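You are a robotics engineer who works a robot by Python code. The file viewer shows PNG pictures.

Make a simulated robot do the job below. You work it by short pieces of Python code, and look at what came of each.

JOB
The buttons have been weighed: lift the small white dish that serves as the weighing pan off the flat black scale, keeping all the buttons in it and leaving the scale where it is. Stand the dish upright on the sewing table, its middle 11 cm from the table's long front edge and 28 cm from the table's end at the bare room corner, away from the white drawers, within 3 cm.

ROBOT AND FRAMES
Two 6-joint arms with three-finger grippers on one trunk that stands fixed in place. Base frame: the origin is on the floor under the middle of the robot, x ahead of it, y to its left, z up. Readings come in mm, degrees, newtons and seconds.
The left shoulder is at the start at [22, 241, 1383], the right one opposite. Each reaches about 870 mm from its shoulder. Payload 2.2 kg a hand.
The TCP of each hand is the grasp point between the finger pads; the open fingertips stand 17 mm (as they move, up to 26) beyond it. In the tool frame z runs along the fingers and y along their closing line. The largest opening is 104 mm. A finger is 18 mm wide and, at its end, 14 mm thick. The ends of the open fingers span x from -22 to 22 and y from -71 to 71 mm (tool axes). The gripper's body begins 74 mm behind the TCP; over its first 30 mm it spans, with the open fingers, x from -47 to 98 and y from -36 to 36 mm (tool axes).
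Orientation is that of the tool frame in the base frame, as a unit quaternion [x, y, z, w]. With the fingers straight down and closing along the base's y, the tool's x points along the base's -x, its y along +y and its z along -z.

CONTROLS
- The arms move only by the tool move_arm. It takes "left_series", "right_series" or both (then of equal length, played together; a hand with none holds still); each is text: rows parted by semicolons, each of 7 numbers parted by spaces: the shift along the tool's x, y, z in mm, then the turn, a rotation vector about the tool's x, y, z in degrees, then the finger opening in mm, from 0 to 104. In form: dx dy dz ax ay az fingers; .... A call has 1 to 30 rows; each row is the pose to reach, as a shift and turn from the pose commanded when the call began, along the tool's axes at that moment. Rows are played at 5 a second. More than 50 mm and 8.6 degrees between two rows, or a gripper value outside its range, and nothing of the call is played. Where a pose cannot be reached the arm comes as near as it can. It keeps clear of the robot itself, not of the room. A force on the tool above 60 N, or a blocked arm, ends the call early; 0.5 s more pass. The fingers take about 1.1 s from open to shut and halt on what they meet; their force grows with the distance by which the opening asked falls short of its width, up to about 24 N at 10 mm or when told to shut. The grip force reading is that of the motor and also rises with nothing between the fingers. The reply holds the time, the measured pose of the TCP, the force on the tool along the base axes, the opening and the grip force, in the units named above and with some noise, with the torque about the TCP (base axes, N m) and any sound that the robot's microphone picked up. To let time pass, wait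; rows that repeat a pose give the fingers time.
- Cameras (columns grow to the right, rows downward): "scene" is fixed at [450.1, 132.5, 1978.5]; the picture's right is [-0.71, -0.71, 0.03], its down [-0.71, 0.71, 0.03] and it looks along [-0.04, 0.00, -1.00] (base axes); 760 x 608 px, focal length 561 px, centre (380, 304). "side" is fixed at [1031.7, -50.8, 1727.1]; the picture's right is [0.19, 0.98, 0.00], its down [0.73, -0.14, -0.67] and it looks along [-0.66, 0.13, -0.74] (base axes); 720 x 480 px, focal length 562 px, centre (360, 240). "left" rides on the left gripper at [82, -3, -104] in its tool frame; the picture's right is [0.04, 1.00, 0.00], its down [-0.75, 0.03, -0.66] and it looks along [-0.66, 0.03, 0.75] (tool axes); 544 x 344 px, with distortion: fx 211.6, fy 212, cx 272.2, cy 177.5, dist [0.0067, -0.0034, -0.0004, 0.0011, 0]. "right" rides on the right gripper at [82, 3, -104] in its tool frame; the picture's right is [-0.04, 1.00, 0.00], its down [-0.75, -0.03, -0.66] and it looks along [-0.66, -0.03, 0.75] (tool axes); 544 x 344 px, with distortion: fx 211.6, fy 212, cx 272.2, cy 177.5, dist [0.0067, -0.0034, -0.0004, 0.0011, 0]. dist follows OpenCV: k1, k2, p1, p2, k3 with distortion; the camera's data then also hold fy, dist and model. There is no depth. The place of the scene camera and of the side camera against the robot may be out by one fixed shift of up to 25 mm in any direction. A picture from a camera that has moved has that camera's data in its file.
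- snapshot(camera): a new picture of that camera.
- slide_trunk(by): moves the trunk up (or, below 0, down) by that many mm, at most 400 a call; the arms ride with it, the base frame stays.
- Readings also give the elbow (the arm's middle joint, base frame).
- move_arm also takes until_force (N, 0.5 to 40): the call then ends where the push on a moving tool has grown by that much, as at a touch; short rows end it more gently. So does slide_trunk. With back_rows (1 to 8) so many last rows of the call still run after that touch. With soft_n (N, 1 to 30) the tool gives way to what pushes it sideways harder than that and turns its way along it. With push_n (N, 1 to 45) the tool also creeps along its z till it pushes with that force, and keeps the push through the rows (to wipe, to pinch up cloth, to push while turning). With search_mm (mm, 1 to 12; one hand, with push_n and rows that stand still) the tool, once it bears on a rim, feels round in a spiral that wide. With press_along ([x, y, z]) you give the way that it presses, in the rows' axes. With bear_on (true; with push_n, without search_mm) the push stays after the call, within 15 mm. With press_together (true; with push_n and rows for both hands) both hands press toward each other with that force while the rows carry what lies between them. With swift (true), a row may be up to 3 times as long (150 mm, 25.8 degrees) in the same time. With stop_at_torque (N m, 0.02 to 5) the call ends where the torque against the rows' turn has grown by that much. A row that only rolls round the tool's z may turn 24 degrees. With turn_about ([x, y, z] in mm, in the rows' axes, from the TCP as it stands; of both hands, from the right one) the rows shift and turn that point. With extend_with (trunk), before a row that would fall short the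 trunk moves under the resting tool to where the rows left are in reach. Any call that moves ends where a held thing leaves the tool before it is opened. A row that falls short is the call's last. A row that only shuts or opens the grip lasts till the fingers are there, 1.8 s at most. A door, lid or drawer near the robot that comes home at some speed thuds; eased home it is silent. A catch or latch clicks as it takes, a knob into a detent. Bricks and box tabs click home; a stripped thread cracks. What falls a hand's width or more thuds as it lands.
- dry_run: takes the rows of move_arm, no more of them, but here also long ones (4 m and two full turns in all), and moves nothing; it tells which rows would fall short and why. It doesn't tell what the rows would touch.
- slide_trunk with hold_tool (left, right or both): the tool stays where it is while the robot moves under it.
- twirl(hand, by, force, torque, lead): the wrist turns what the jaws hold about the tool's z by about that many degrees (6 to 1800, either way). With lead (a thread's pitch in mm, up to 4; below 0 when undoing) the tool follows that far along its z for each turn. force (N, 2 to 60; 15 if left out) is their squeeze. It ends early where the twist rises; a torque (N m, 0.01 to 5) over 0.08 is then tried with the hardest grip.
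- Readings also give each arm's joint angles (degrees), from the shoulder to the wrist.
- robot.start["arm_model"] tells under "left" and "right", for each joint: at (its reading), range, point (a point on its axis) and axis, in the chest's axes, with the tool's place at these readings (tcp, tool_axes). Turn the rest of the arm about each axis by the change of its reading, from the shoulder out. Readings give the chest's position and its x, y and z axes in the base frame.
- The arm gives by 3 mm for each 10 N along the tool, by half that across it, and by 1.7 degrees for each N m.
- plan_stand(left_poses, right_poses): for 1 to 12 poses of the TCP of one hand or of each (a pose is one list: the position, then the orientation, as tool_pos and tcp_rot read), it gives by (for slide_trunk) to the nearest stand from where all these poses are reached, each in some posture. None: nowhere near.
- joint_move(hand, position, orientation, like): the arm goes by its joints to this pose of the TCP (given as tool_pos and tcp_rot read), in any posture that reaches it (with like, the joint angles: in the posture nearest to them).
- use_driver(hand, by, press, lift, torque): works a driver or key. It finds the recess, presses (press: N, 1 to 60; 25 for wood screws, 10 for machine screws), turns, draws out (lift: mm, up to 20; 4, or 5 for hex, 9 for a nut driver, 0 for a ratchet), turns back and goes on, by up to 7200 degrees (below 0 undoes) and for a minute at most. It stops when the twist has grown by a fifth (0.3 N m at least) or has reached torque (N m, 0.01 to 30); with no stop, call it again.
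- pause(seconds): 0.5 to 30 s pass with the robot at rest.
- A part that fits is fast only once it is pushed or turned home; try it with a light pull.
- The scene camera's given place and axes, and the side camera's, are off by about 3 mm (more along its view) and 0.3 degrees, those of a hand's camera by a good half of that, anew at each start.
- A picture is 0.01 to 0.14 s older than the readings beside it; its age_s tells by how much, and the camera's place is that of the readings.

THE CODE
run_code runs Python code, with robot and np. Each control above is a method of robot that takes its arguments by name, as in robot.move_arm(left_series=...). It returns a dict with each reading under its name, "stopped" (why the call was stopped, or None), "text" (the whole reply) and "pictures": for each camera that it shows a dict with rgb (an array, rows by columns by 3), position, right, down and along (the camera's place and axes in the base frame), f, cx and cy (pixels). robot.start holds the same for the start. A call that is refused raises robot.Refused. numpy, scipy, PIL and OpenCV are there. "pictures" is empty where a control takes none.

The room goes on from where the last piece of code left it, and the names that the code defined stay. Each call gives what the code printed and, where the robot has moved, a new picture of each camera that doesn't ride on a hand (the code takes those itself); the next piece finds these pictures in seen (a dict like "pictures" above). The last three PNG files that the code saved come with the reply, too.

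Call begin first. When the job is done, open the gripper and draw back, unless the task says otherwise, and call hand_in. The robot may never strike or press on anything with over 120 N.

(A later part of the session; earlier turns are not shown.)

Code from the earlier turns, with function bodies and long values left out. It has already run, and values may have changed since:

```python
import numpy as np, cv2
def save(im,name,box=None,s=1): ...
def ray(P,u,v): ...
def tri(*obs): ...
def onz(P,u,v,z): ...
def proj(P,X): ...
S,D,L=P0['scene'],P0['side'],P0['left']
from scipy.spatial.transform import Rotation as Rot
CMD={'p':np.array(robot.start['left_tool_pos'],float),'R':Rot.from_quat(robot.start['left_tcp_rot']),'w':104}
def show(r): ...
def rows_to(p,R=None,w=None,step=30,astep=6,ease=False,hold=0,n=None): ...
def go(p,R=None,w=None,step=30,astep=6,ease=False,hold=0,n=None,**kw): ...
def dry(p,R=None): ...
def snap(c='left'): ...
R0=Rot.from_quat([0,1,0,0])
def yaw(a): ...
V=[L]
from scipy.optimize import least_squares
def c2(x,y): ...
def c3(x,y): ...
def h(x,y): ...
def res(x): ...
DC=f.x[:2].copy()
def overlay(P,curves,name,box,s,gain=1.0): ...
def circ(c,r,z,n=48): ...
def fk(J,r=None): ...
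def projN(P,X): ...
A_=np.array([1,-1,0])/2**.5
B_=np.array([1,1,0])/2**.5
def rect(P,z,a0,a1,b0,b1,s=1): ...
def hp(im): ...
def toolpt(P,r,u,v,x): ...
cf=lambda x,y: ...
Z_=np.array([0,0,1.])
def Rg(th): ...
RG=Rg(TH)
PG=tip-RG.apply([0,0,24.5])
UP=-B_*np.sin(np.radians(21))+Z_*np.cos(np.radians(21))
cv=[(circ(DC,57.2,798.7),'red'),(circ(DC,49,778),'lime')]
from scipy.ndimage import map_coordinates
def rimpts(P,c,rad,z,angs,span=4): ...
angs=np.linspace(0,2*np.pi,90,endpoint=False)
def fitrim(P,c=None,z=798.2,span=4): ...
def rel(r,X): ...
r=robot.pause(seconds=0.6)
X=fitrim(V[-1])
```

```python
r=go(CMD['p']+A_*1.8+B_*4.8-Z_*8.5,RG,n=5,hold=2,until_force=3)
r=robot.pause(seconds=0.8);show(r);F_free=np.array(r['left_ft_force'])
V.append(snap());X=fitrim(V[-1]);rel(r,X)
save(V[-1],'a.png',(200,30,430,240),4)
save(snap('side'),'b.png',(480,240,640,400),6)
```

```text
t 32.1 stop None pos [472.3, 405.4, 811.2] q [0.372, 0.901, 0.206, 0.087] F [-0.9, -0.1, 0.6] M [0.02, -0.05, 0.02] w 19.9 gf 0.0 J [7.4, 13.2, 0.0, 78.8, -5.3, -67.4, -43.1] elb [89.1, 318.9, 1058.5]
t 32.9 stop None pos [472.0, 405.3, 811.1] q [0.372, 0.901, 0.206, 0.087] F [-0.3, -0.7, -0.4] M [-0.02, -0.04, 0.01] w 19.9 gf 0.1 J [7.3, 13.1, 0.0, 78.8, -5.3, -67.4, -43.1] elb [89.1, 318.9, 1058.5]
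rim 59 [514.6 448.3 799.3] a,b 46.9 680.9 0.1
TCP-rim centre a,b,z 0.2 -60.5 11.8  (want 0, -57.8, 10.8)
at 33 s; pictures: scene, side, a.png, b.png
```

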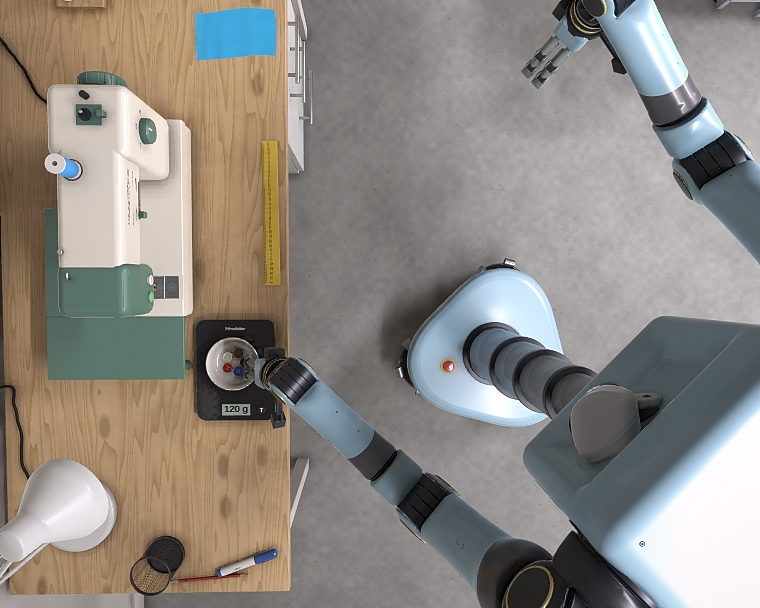

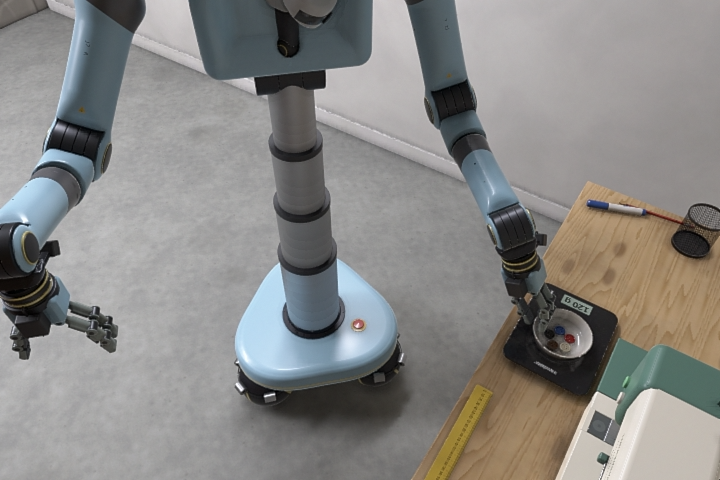

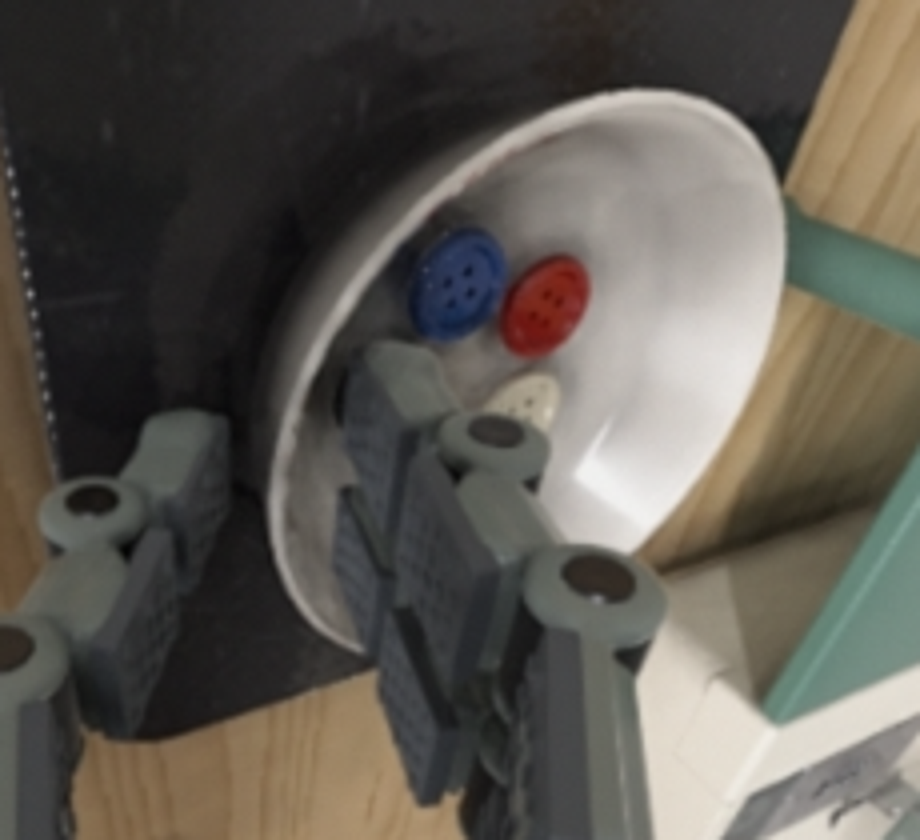

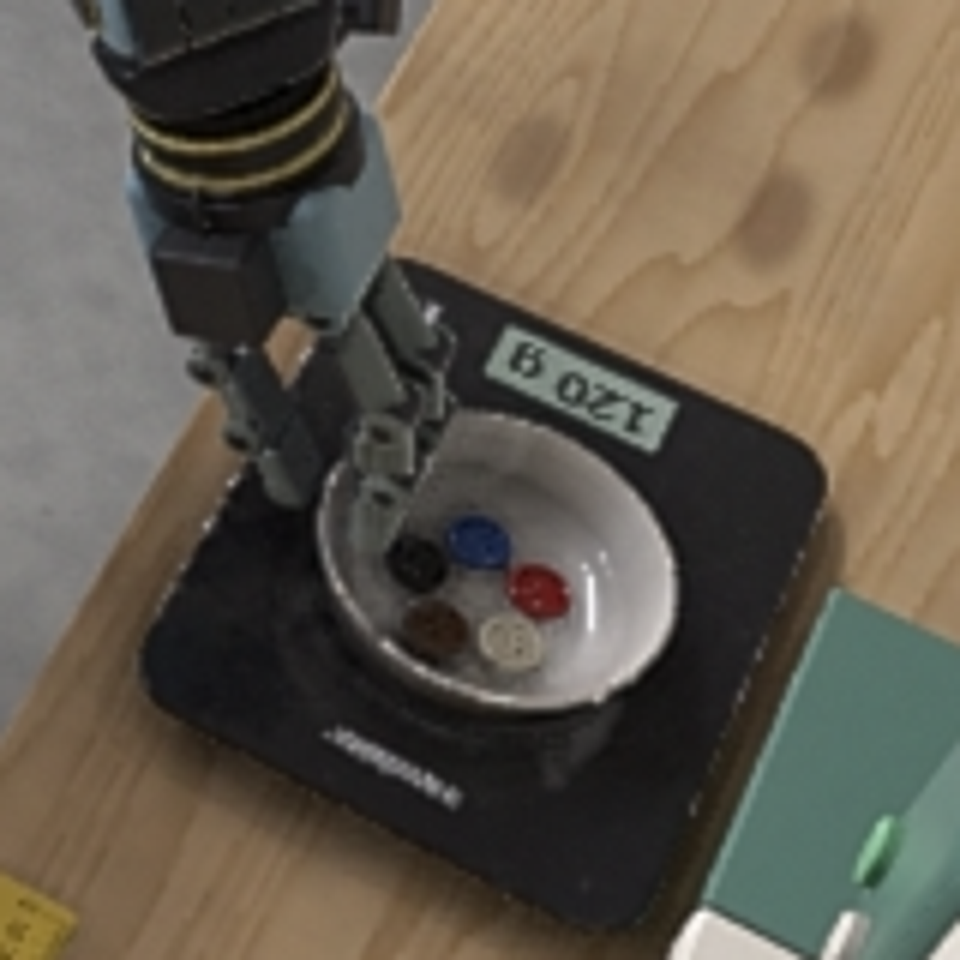

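```python
r=go(CMD['p']+B_*1.2-Z_*1.5,RG,w=15,n=3,hold=2)
s=';'.join('0 0 0 0 0 0 %g'%w for w in [12,9,6,3,0,0,0,0])
r=robot.move_arm(left_series=s);CMD['w']=0;show(r)
r=robot.pause(seconds=0.8);show(r)
V.append(snap());X=fitrim(V[-1]);rel(r,X)
save(V[-1],'a.png',(200,30,430,240),4)
save(snap('side'),'b.png',(480,240,640,400),6)
```

```text
t 34.5 stop None pos [472.4, 405.8, 809.7] q [0.373, 0.901, 0.205, 0.086] F [-0.4, 0.0, 0.7] M [0.03, -0.02, 0.01] w 15.0 gf 0.0 J [7.5, 13.2, 0.0, 78.3, -5.3, -67.1, -43.1] elb [92.6, 317.9, 1055.1]
t 36.5 stop None pos [472.2, 405.7, 809.5] q [0.373, 0.901, 0.206, 0.085] F [0.4, -0.5, 0.0] M [0.03, -0.01, -0.04] w 9.2 gf 15.6 J [7.4, 13.1, 0.0, 78.3, -5.4, -67.1, -43.2] elb [92.6, 317.9, 1055.1]
t 37.3 stop None pos [472.1, 405.7, 809.5] q [0.373, 0.901, 0.206, 0.085] F [-0.5, -0.1, -0.3] M [0.01, -0.03, -0.04] w 9.2 gf 15.9 J [7.4, 13.1, 0.0, 78.3, -5.4, -67.1, -43.2] elb [92.6, 317.9, 1055.1]
rim 56 [513.1 447.5 798.9] a,b 46.4 679.2 0.13
TCP-rim centre a,b,z 0.6 -58.5 10.6  (want 0, -57.8, 10.8)
at 37 s; pictures: scene, side, a.png, b.png
```

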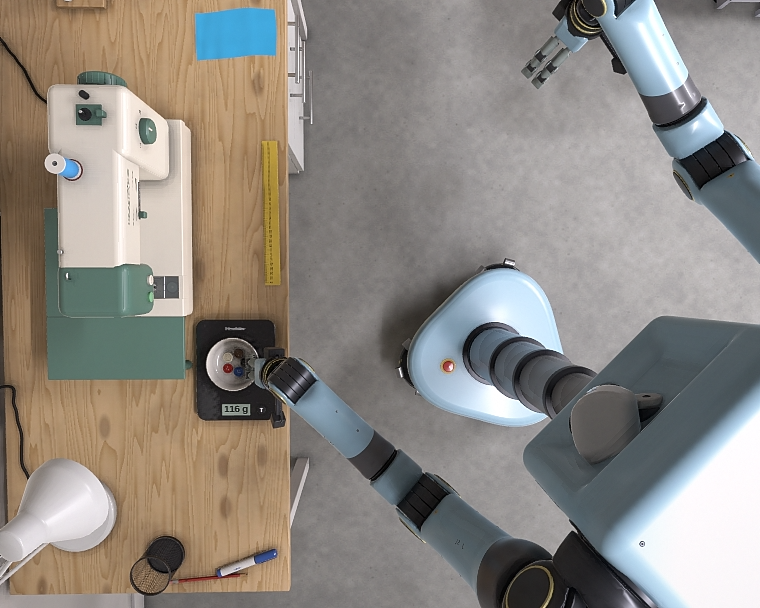

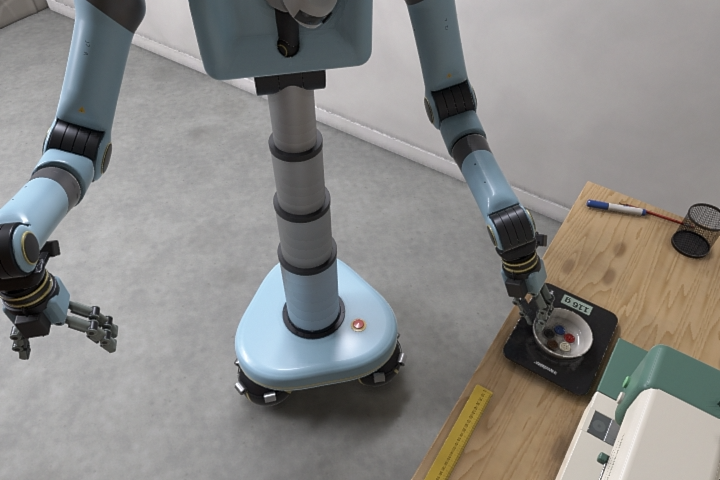

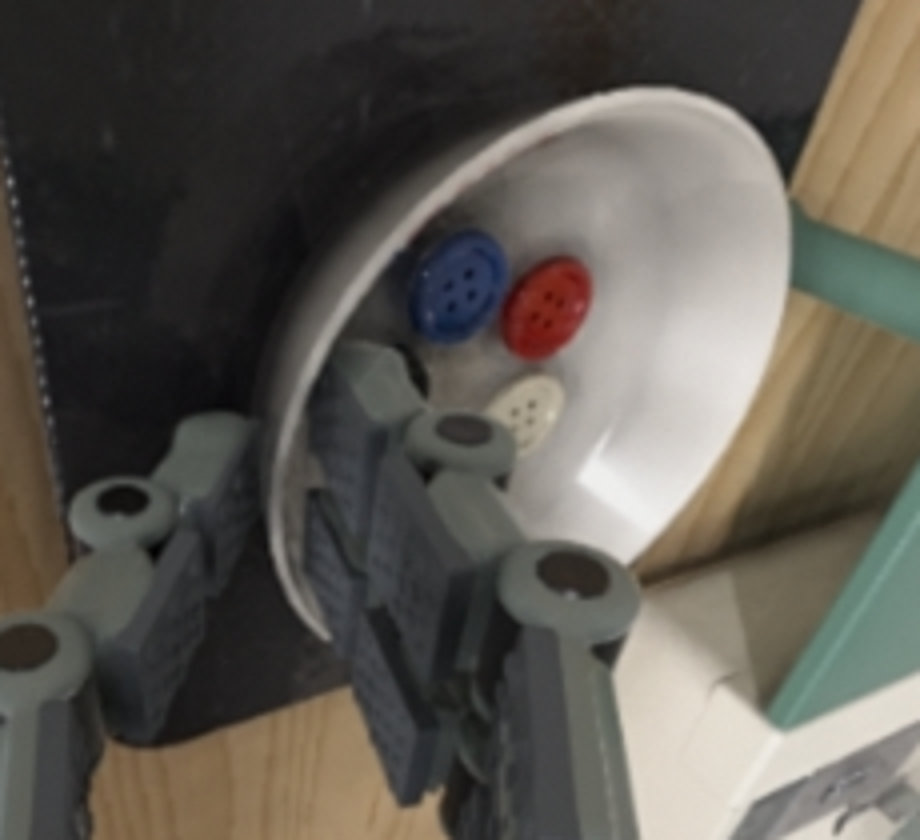

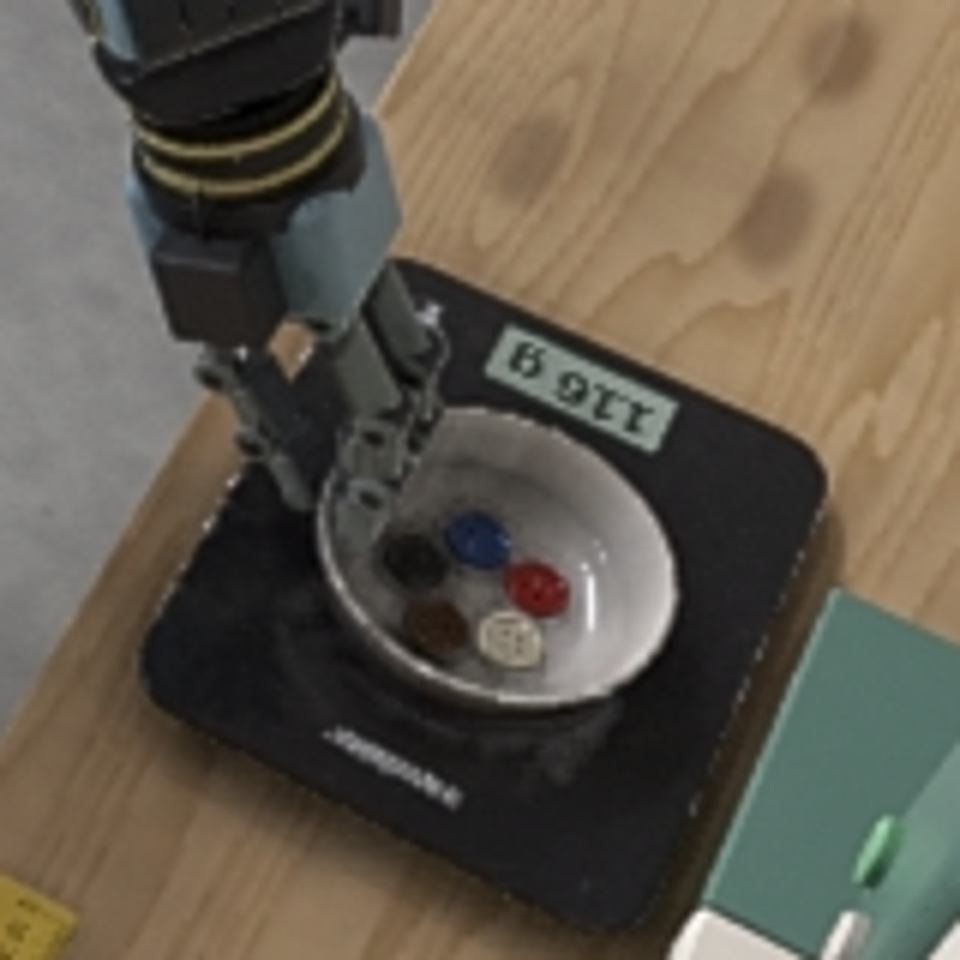

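```python
def fitrim5(P,c,n0=(0,0),span=5):
    x=np.array([*c,*n0],float)
    g=P['rgb'].astype(float)[...,2]
    def ring(x,a):
        Rr=Rot.from_rotvec(np.radians(x[3])*A_+np.radians(x[4])*B_)
        return x[:3]+Rr.apply(np.stack([57.2*np.cos(a),57.2*np.sin(a),0*a],-1))
    for it,sp in enumerate([span,3,2]):
        pts=[];c0=proj(P,x[:3])
        for a in angs:
            q=ring(x,np.array([a,a+.02]));p=proj(P,q[0]);t=proj(P,q[1])-p
            n=np.array([t[1],-t[0]]);n/=np.linalg.norm(n)
            if n@(p-c0)<0:n=-n
            s=np.arange(-sp,sp+.01,.1);v=map_coordinates(g,[p[1]+s*n[1],p[0]+s*n[0]],order=1)
            d=np.gradient(cv2.GaussianBlur(v.reshape(1,-1),(0,0),4).ravel(),s);i=np.argmin(d)
            if d[i]<-15 and 0<i<len(s)-1: pts.append(p+s[i]*n)
        rays=[ray(P,*p) for p in pts]
        def res(x):
            nn=Rot.from_rotvec(np.radians(x[3])*A_+np.radians(x[4])*B_).apply(Z_)
            return [np.linalg.norm(o+d*((x[:3]-o)@nn)/(d@nn)-x[:3])-57.2 for o,d in rays]
        ff=least_squares(res,x,loss='cauchy',f_scale=0.4);x=ff.x
    print('rim5',len(pts),x,'a,b',round(x[:3]@A_,1),round(x[:3]@B_,1),np.median(abs(ff.fun)).round(2));return x,ring(x,angs[::2])
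x0,_=fitrim5(V[-1],X)
PGRIP=CMD['p'].copy();MGRIP=np.array(r['left_tool_pos'])
r=go(CMD['p']+Z_*12,RG,n=8,ease=True,hold=2)
r=robot.pause(seconds=0.8);show(r)
V.append(snap());x1,rg=fitrim5(V[-1],X+np.array(r['left_tool_pos'])-MGRIP,span=8);rel(r,x1[:3])
overlay(V[-1],[(rg,'red')],'a.png',(200,30,430,240),4)
save(snap('side'),'b.png',(480,240,640,400),6)
```

```text
rim5 68 [512.8 447.6 799.1  -0.3  -0.3] a,b 46.1 679.1 0.08
t 39.4 stop None pos [473.2, 404.3, 822.2] q [0.373, 0.9, 0.207, 0.087] F [0.4, -0.4, -0.5] M [-0.07, 0.03, 0.01] w 9.2 gf 16.0 J [7.2, 13.3, 0.0, 80.9, -5.3, -69.3, -43.3] elb [91.8, 318.5, 1053.9]
t 40.2 stop None pos [473.3, 404.2, 822.2] q [0.373, 0.9, 0.207, 0.087] F [0.6, 0.0, -0.7] M [-0.04, 0.1, 0.02] w 9.2 gf 15.9 J [7.2, 13.3, 0.0, 80.9, -5.3, -69.3, -43.3] elb [94.1, 319.5, 1054.3]
rim5 67 [513.7 446.6 811.4  -0.2  -0.5] a,b 47.4 679.0 0.11
TCP-rim centre a,b,z 1.5 -58.5 10.8  (want 0, -57.8, 10.8)
at 40 s; pictures: scene, side, a.png, b.png
```

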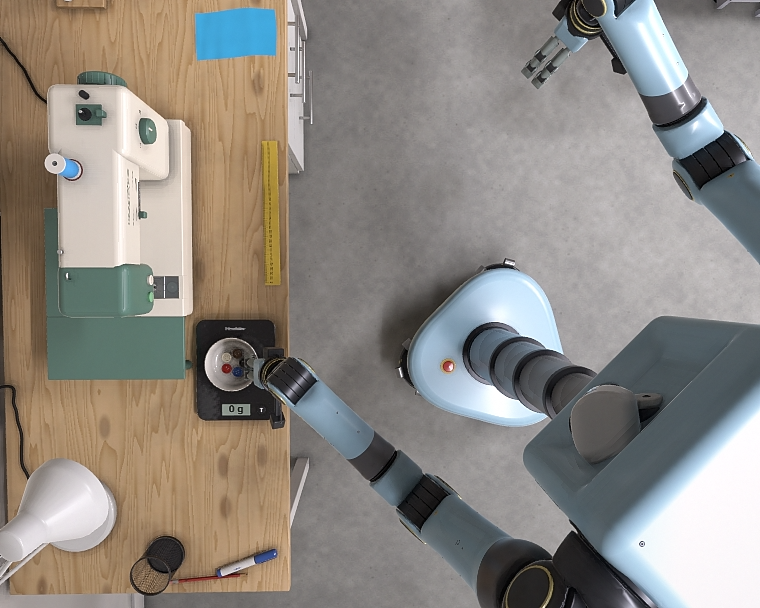

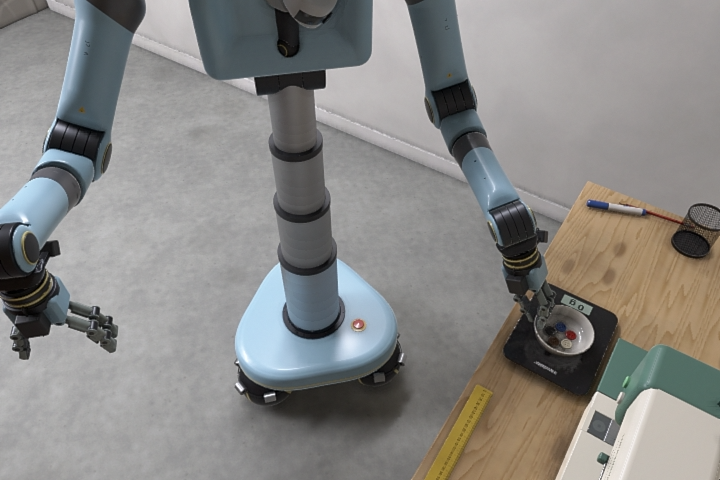

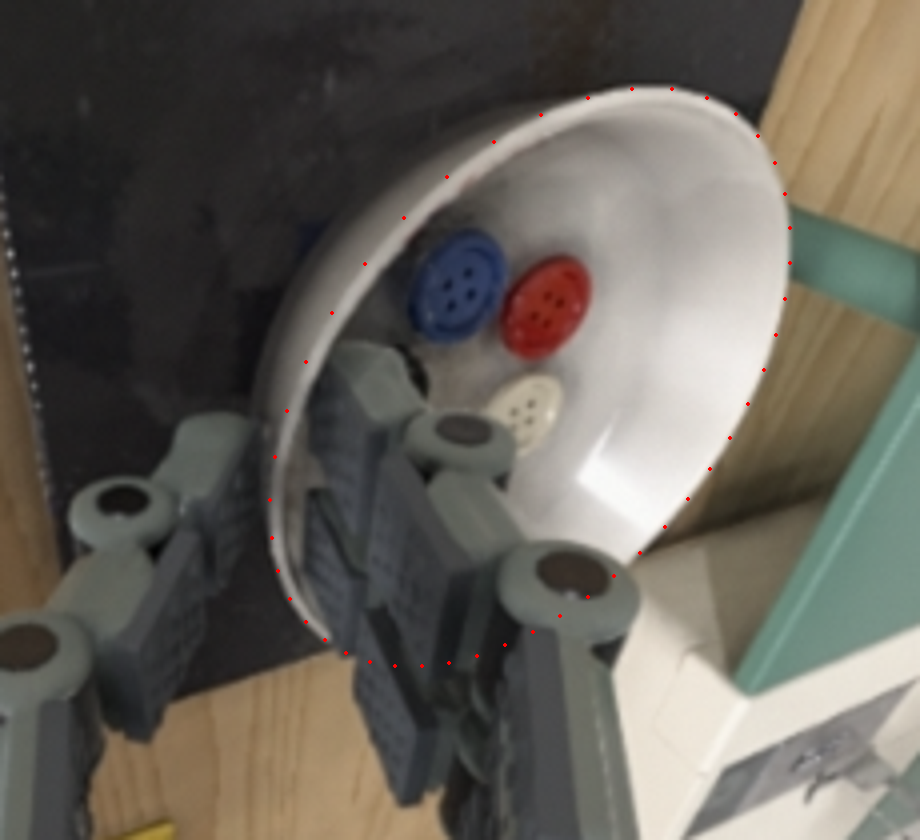

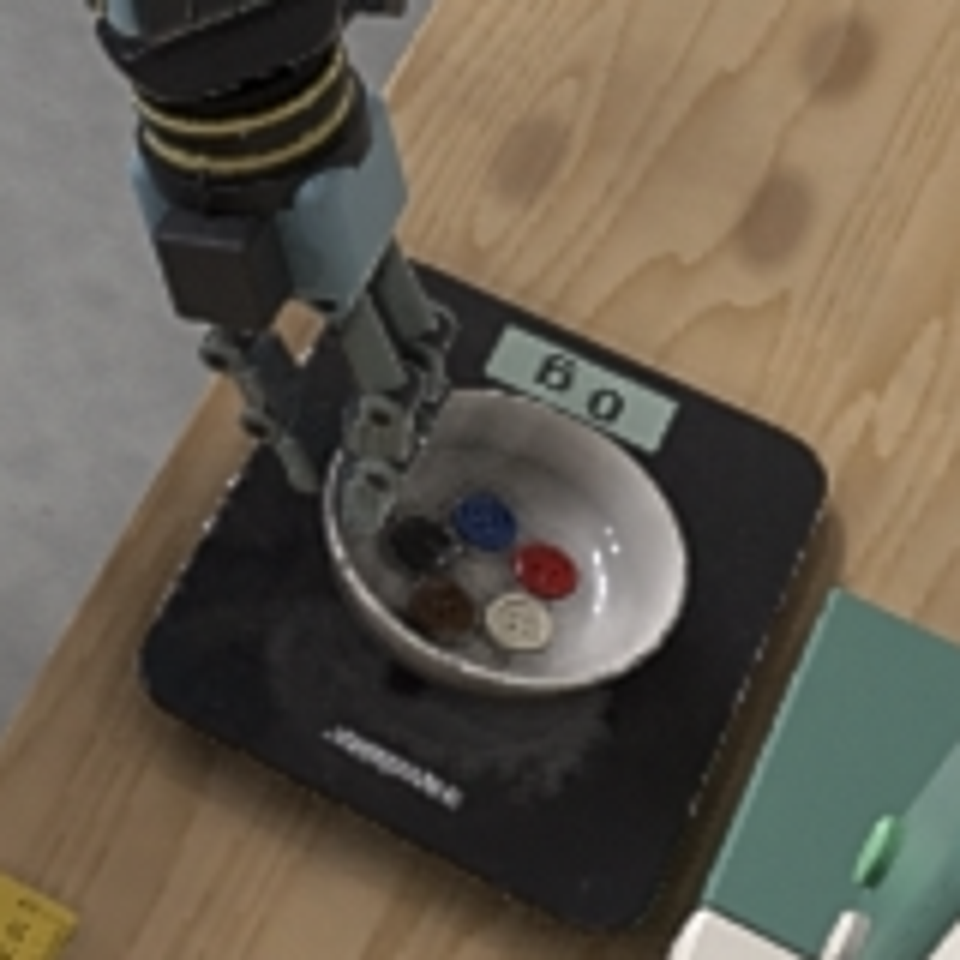

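```python
ZT=751
cS=onz(S,290,590.7,ZT+11.5);dS=onz(S,232.2,363.3,799+11.5)
print('scene: dish from end, front',(dS-cS)@A_,(dS-cS)@B_)
c6=onz(V[6],*h(1017,146),ZT);e6=onz(V[6],*h(400,120),ZT);d6=np.array([518.2,442.7,797.5])
print('hand: dish from end, front',(d6-c6)@A_,(d6-e6)@B_, c6@A_,e6@B_)
r=go(CMD['p']+Z_*20,RG,n=8,ease=True)
tgt=CMD['p']-A_*233
dry(tgt,RG)
r=go(tgt,RG,n=26,ease=True,hold=2)
r=robot.pause(seconds=0.8);show(r)
V.append(snap());x2,rg=fitrim5(V[-1],x1[:3]+np.array(r['left_tool_pos'])-np.array([473.3,404.2,822.2]),span=6);rel(r,x2[:3])
overlay(V[-1],[(rg,'red')],'a.png',(0,0,544,344),2)
```

```text
scene: dish from end, front 507.7007953639129 110.52843678095316
hand: dish from end, front 519.6671637614113 112.42118506339717 -466.28060178182693 567.0377209787563
t 42.1 stop None pos [471.2, 404.9, 842.9] q [0.373, 0.9, 0.207, 0.087] F [-0.3, -0.2, -1.5] M [-0.08, 0.07, -0.01] w 9.2 gf 16.0 J [6.7, 14.1, 0.0, 84.9, -4.4, -72.9, -43.6] elb [89.2, 326.4, 1054.7]
every row is in reach
t 47.8 stop None pos [307.6, 569.2, 841.2] q [0.373, 0.9, 0.207, 0.087] F [-0.4, -0.5, -1.5] M [-0.03, 0.05, 0.02] w 9.2 gf 15.5 J [-25.1, 49.9, 0.0, 95.3, 23.7, -53.0, -28.3] elb [-46.0, 502.5, 1171.3]
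t 48.6 stop None pos [307.6, 569.2, 841.2] q [0.373, 0.9, 0.207, 0.087] F [0.6, -0.1, -1.6] M [-0.04, 0.06, -0.02] w 9.2 gf 15.8 J [-25.0, 49.9, 0.0, 95.3, 23.7, -53.0, -28.3] elb [-46.0, 502.5, 1171.3]
rim5 45 [348.1 612.2 830.7  -0.2  -0.4] a,b -186.7 679.0 0.11
TCP-rim centre a,b,z 1.8 -59.1 10.5  (want 0, -57.8, 10.8)
at 49 s; pictures: scene, side, a.png
```

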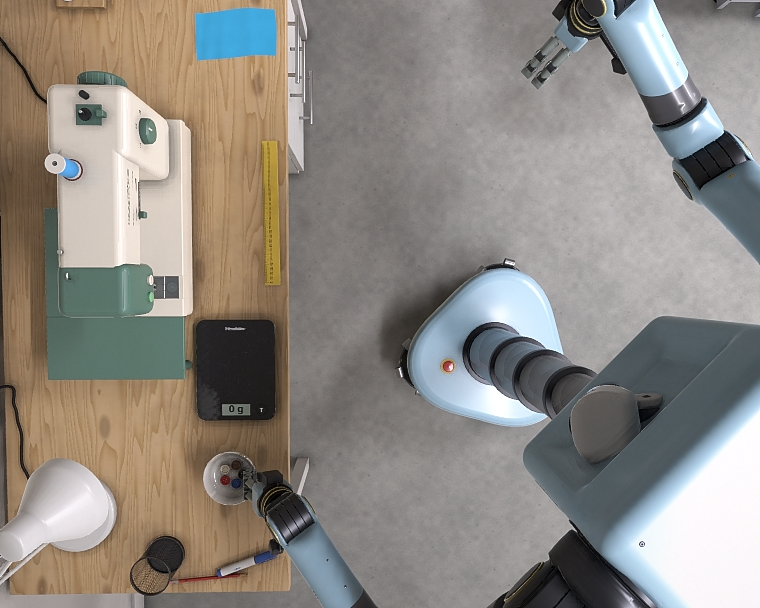

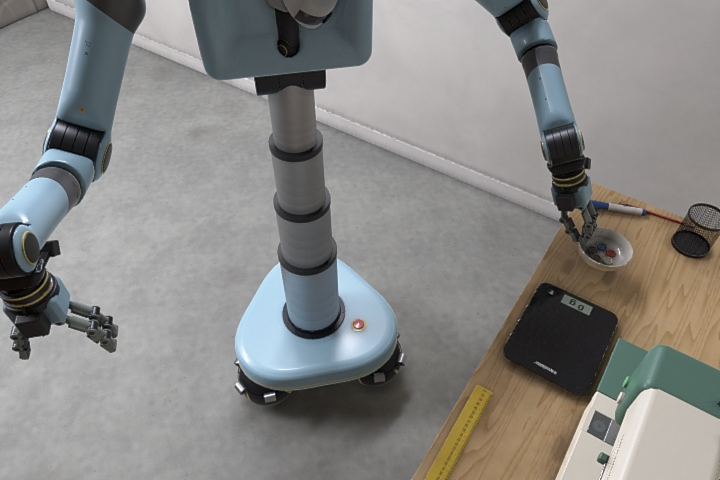

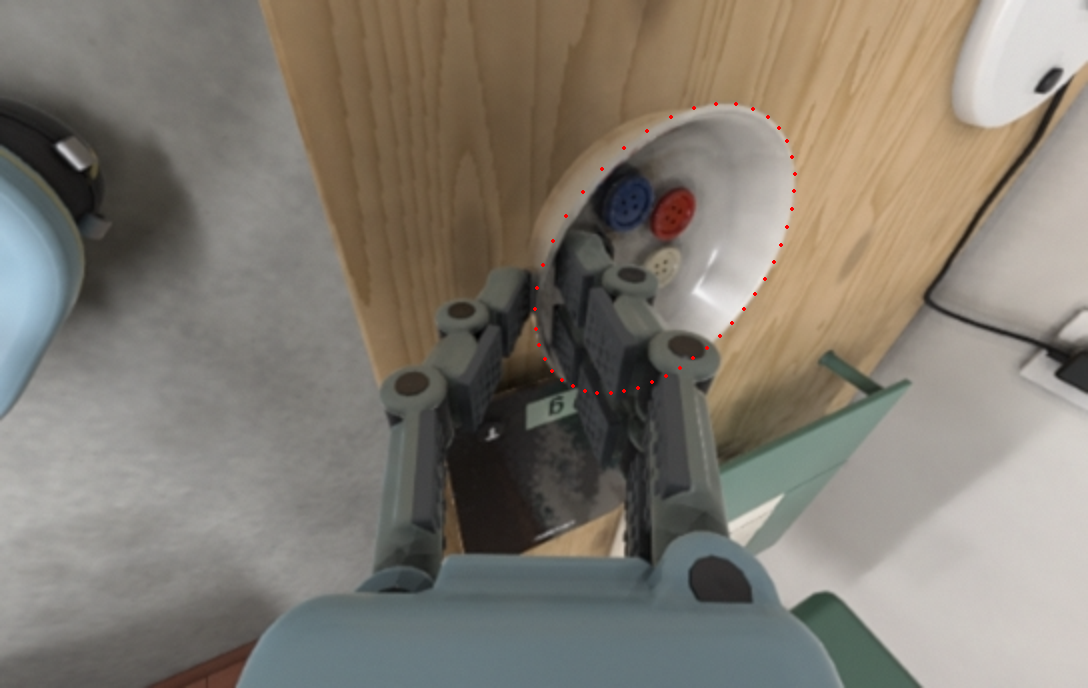

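```python
r=go(CMD['p']+A_*3-Z_*39,RG,n=10,ease=True,hold=2)
r=robot.pause(seconds=0.6);show(r)
r=go(CMD['p']-Z_*18,RG,n=24,until_force=2.0)
r=robot.pause(seconds=1.0);show(r)
V.append(snap());x3,rg=fitrim5(V[-1],np.array(r['left_tool_pos'])-(A_*1.8-B_*59+Z_*10.5),span=5);rel(r,x3[:3])
overlay(V[-1],[(rg,'red')],'a.png',(200,30,430,240),4)
save(snap('side'),'b.png',(520,180,680,340),6)
```

```text
t 51.3 stop None pos [310.3, 568.9, 802.7] q [0.373, 0.9, 0.207, 0.087] F [-0.2, -0.4, -1.0] M [-0.01, 0.07, -0.02] w 9.2 gf 14.8 J [-20.2, 42.5, 0.0, 87.3, 20.4, -50.2, -34.8] elb [-39.7, 473.5, 1136.7]
t 51.9 stop None pos [310.5, 568.9, 803.0] q [0.373, 0.9, 0.207, 0.087] F [-0.2, 0.2, -1.0] M [-0.06, 0.06, 0.02] w 9.2 gf 15.6 J [-20.2, 42.5, 0.0, 87.4, 20.4, -50.2, -34.8] elb [-38.1, 474.9, 1136.0]
NOTE time_s: 55.7
left_tool_pos: [309.9, 568.5, 791.7]
left_tcp_rot: [0.373, 0.9, 0.207, 0.087]
left_ft_force: [-0.1, 0.2, -0.8]
left_moment: [-0.08, 0.05, 0.03]
left_width: 9.2
left_finger_force: 15.8
left_joint angles: [-19.3, 40.9, 0.0, 85.5, 19.5, -49.2, -36.0]
left_elbow: [-39.7, 468.1, 1127.4]
right_tool_pos: [485.1, -406.1, 986.2]
right_tcp_rot: [-0.001, 1.0, 0.0, 0.001]
right_ft_force: [-0.8, 0.0, -0.3]
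right_moment: [0.03, 0.02, 0.02]
right_width: 104.1
right_finger_force: 0.1
right_joint angles: [25.2, 24.4, 0.0, 85.6, 23.6, -110.8, -2.0]
right_elbow: [179.3, -381.6, 1112.8]
left joints allow a turn about the tool's z of: [130.0, -200.0]
trunk travel left (down, up): [-575.0, 167.0]
chest position: [3.3, 0.7, 1382.8]
chest axes: [[1.0, 0.0, -0.0071], [0.0, 1.0, -0.0001], [0.0071, 0.0001, 1.0]]
stopped in row 16 (left hand): the force on the tool changed by as much as was asked; the commanded pose now lies on the row's line, as far along as the tool got
t 55.7 stop stopped in row 16 (left hand): the force on the tool changed by as much as was asked; the commanded pose now lies on the row's line, as far along as the tool got pos [309.9, 568.5, 791.7] q [0.373, 0.9, 0.207, 0.087] F [-0.1, 0.2, -0.8] M [-0.08, 0.05, 0.03] w 9.2 gf 15.8 J [-19.3, 40.9, 0.0, 85.5, 19.5, -49.2, -36.0] elb [-39.7, 468.1, 1127.4]
t 56.7 stop None pos [310.0, 568.6, 791.7] q [0.373, 0.9, 0.207, 0.087] F [-0.4, 0.2, -1.4] M [-0.04, 0.07, -0.01] w 9.2 gf 15.4 J [-19.3, 40.9, 0.0, 85.5, 19.5, -49.2, -36.0] elb [-38.5, 466.5, 1129.8]
rim5 55 [350.7 609.9 782.   -0.5  -0.2] a,b -183.3 679.2 0.08
TCP-rim centre a,b,z 0.4 -58.0 9.7  (want 0, -57.8, 10.8)
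at 57 s; pictures: scene, side, a.png, b.png
```

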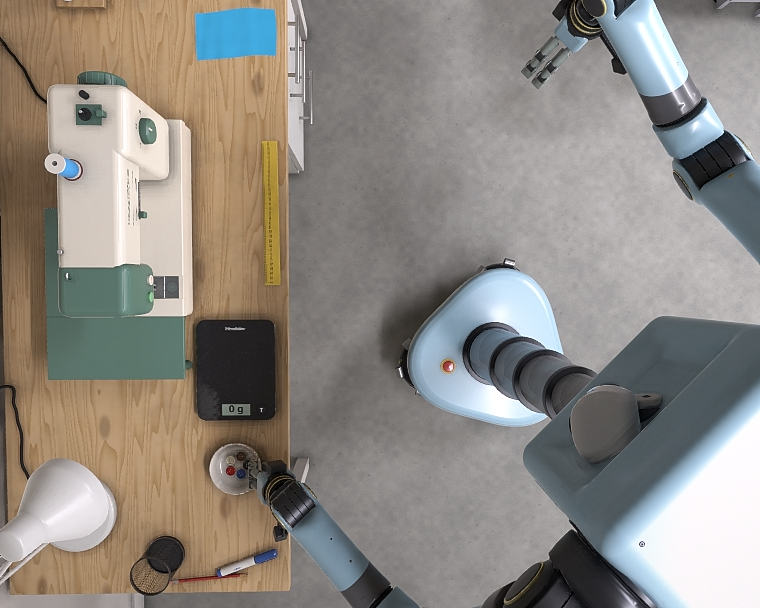

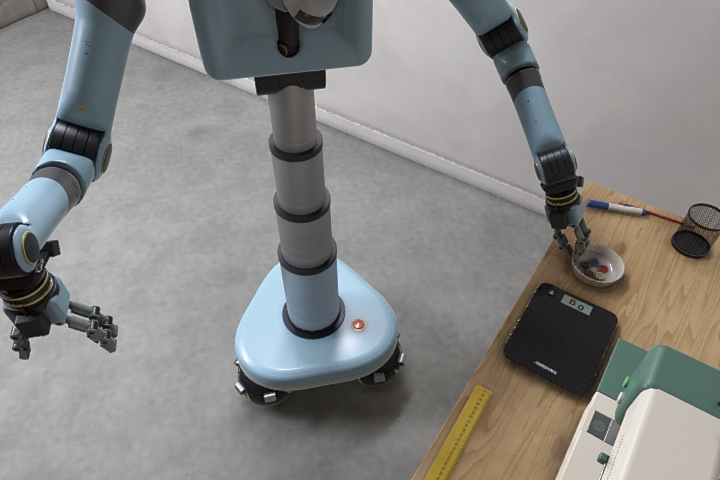

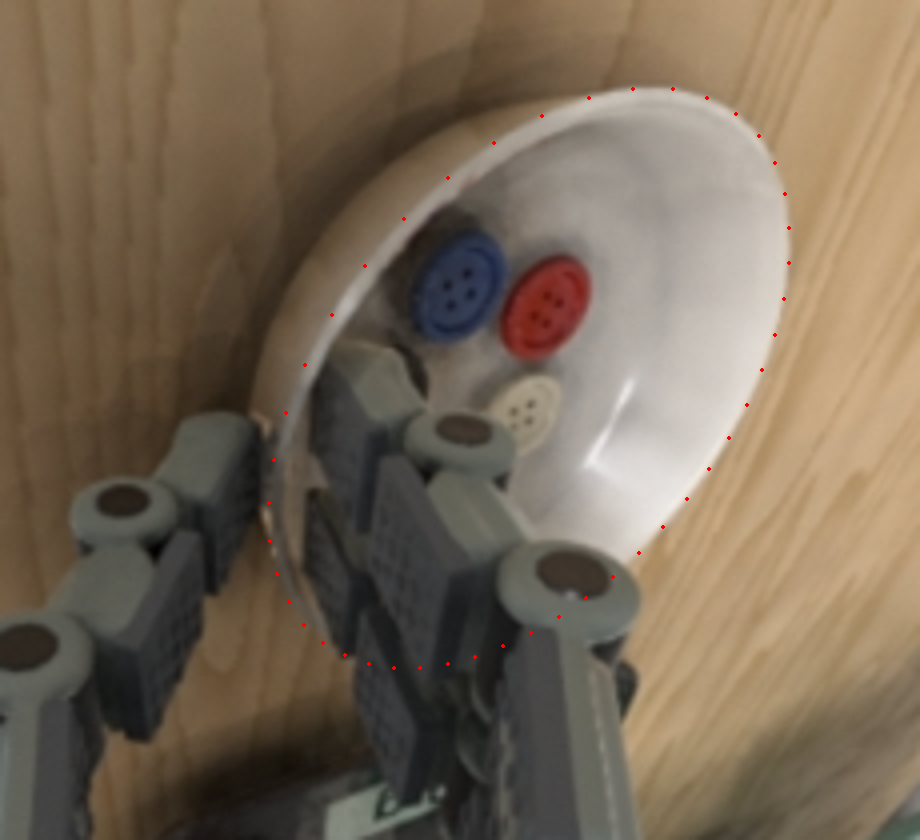

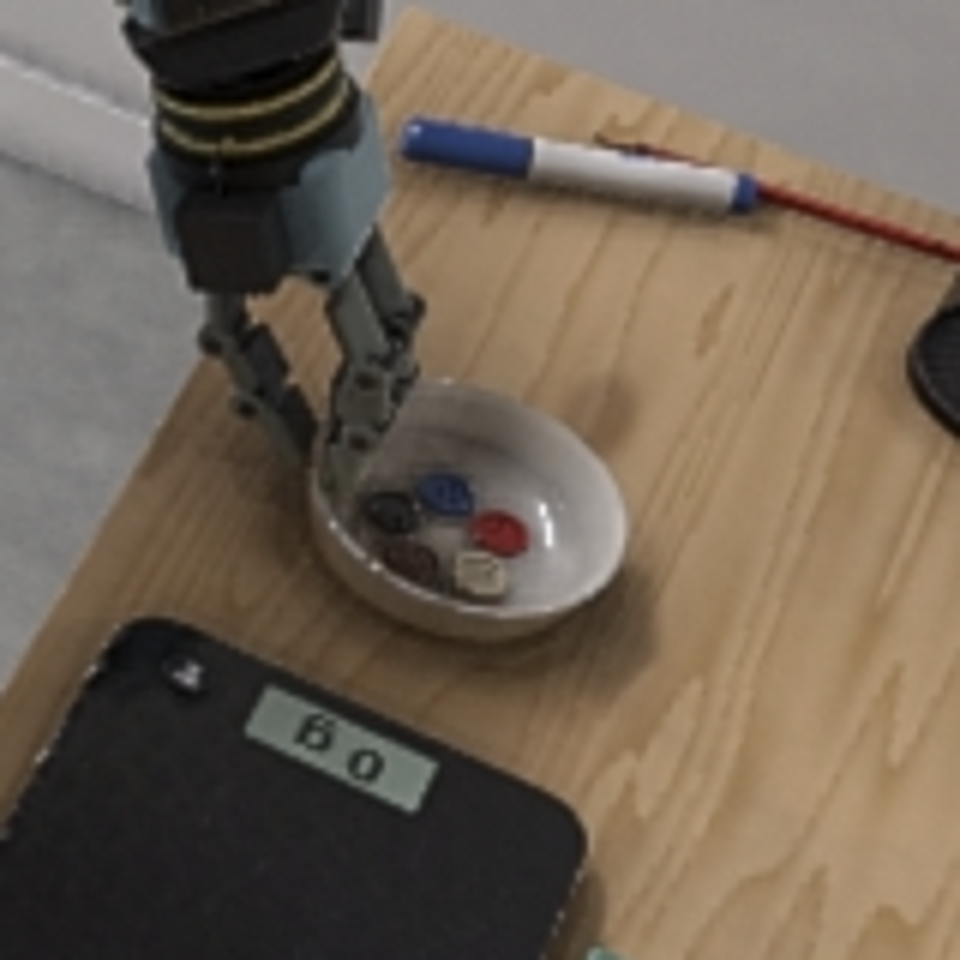

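```python
for k in range(5):
    r=go(CMD['p']-Z_*0.7,CMD['R'],n=1,hold=1)
    r=robot.pause(seconds=1.2);show(r)
    if r['left_ft_force'][2]>-0.2: break
```

```text
t 57.1 stop None pos [310.2, 568.7, 791.4] q [0.372, 0.9, 0.208, 0.087] F [-0.9, -0.1, -0.7] M [0.0, 0.05, 0.03] w 9.2 gf 15.5 J [-19.2, 40.8, 0.0, 85.4, 19.3, -49.2, -36.0] elb [-37.9, 466.8, 1127.8]
t 58.3 stop None pos [310.2, 568.6, 791.4] q [0.372, 0.9, 0.208, 0.087] F [-0.6, 0.4, 0.4] M [0.02, 0.03, 0.0] w 9.2 gf 15.7 J [-19.2, 40.8, 0.0, 85.4, 19.3, -49.2, -36.0] elb [-37.9, 466.8, 1127.8]
at 58 s; pictures: scene, side
```

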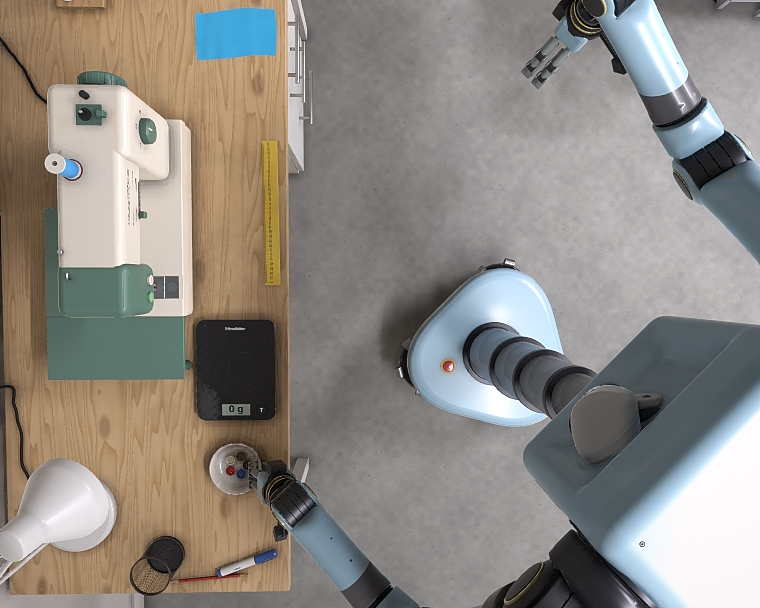

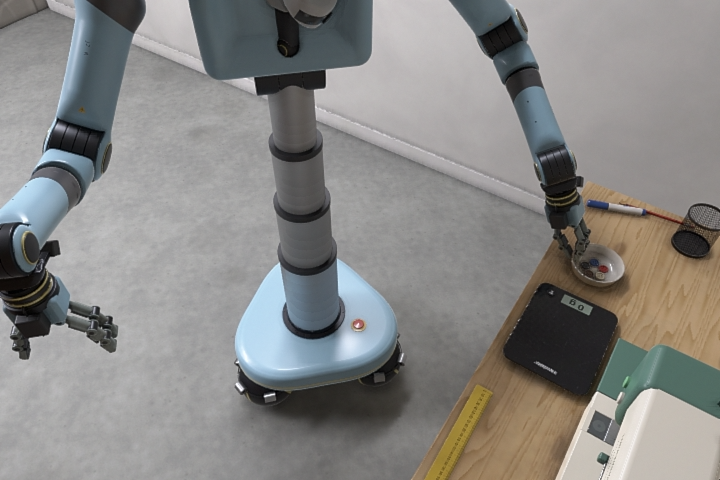

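```python
cS=onz(S,290,590.7,763.5);dS=onz(S,234.8,468.6,781+11.5)
print('scene: dish from end, front',(dS-cS)@A_,(dS-cS)@B_)
s=';'.join('0 0 0 0 0 0 %g'%w for w in [5,9,13,17,17,17])
r=robot.move_arm(left_series=s);CMD['w']=17;show(r)
r=robot.pause(seconds=0.6);show(r)
save(snap(),'a.png',(200,30,430,240),4)
assert r['left_width']>15
r=go(CMD['p']+UP*30,CMD['R'],n=8,ease=True,hold=1)
r=go(CMD['p']+Z_*70,CMD['R'],n=6,ease=True,hold=2)
save(snap(),'b.png',None,2)
```

```text
scene: dish from end, front 280.7381926926044 111.24661481123768
t 60.0 stop None pos [310.1, 568.2, 791.2] q [0.373, 0.9, 0.208, 0.086] F [-0.3, 1.3, 0.0] M [0.05, -0.03, -0.01] w 16.7 gf 0.1 J [-19.2, 40.7, 0.0, 85.4, 19.2, -49.3, -36.0] elb [-37.9, 466.8, 1127.8]
t 60.6 stop None pos [310.2, 568.0, 791.2] q [0.372, 0.9, 0.208, 0.087] F [0.0, 0.7, -0.1] M [0.0, -0.01, 0.01] w 16.7 gf 0.1 J [-19.2, 40.7, 0.0, 85.4, 19.2, -49.3, -36.0] elb [-37.9, 466.8, 1127.8]
t 62.5 stop None pos [303.6, 559.3, 819.3] q [0.373, 0.9, 0.208, 0.086] F [-0.3, 0.1, 0.1] M [-0.02, 0.02, 0.01] w 16.7 gf 0.1 J [-23.6, 45.0, 0.0, 93.0, 20.1, -52.4, -30.5] elb [-50.2, 484.5, 1149.7]
t 64.2 stop None pos [305.2, 559.4, 888.6] q [0.372, 0.9, 0.208, 0.087] F [0.3, 0.2, -0.2] M [0.0, 0.01, -0.03] w 16.7 gf 0.0 J [-31.6, 60.9, 0.0, 105.2, 26.8, -55.5, -16.9] elb [-39.4, 542.3, 1222.8]
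at 64 s; pictures: scene, side, a.png, b.png
```

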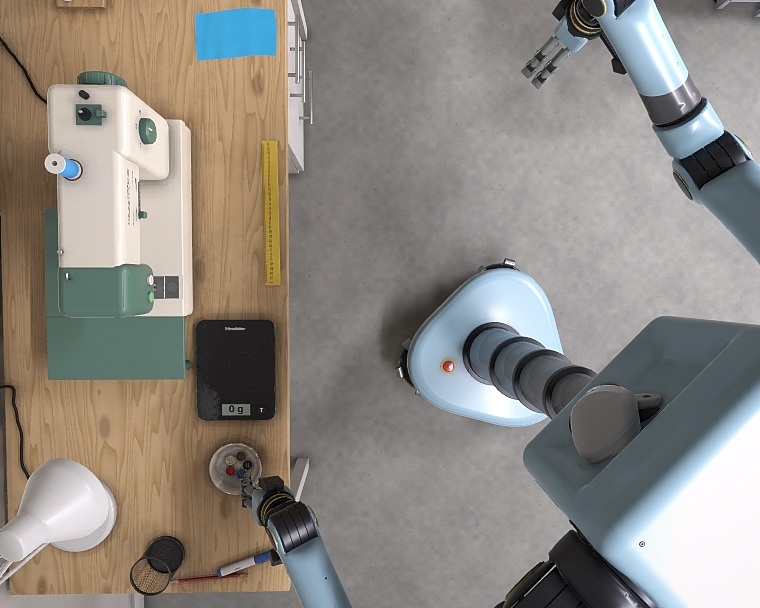

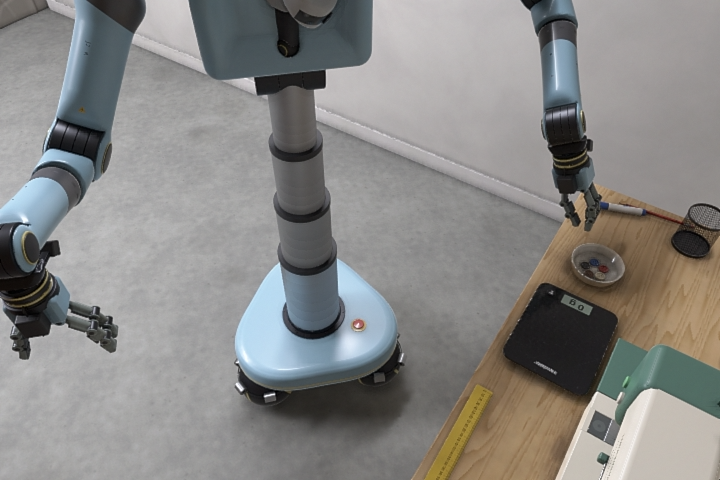

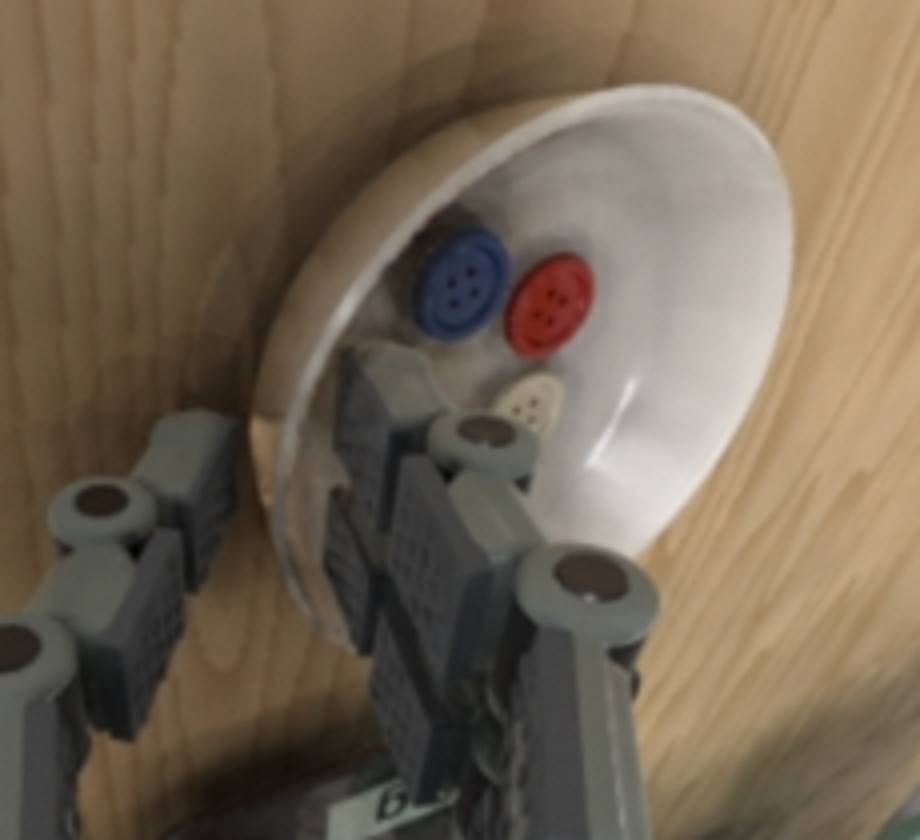

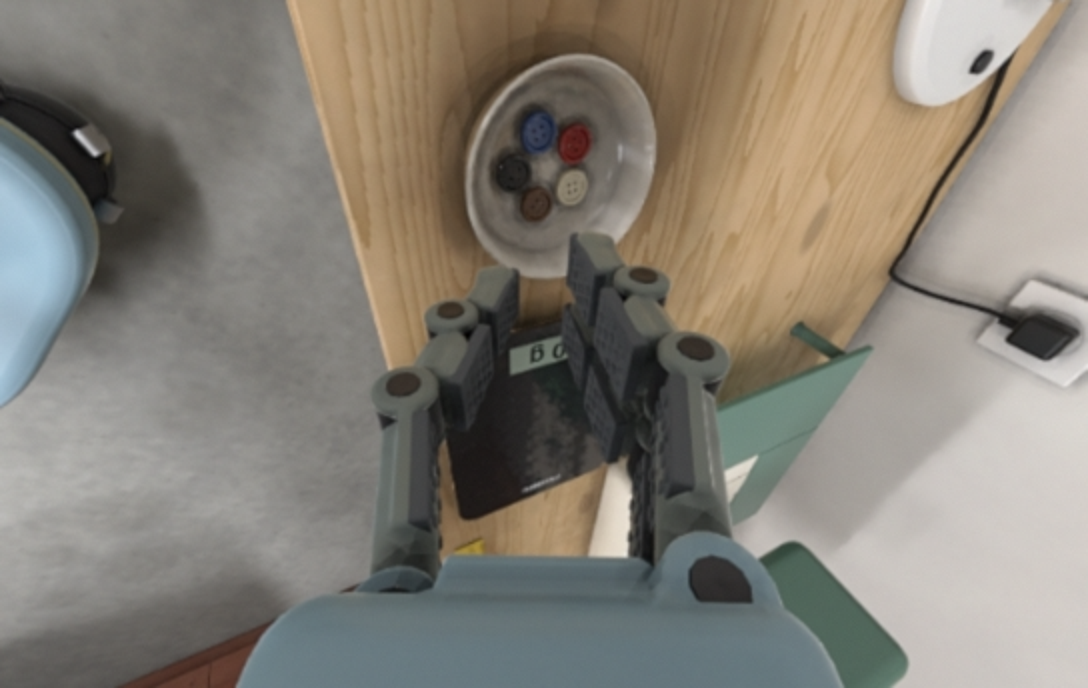

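```python
dry([305,412,1007],R0)
r=go([305,412,1007],R0,w=104,ease=True,hold=3)
r=robot.pause(seconds=1.0)
S2=snap('scene');D2=snap('side');L2=snap()
save(S2,'a.png',(150,300,330,608),4)
xf,rg=fitrim5(L2,[350.7,609.9,781.5],span=4)
print('hand cam: from end',xf[:3]@A_+464,'from front',xf[:3]@B_-568)
overlay(L2,[(rg,'red')],'b.png',(0,0,544,344),2)
dif=np.abs(S2['rgb'].astype(int)-S['rgb'].astype(int)).clip(0,80)*3
save(dif,'c.png',(0,0,380,608),1.5)
```

```text
every row is in reach
t 67.7 stop None pos [306.4, 413.0, 1008.3] q [0.0, 1.0, -0.001, 0.0] F [0.5, -0.9, 0.5] M [0.02, 0.01, -0.01] w 104.1 gf 0.1 J [-12.6, 61.2, 0.0, 123.0, 58.8, -93.8, 28.6] elb [15.4, 540.2, 1215.2]
rim5 78 [351.7 611.7 777.2   0.6   0.2] a,b -183.8 681.3 0.16
hand cam: from end 280.1889477149404 from front 113.25321796250296
at 69 s; pictures: scene, side, a.png, b.png, c.png
```

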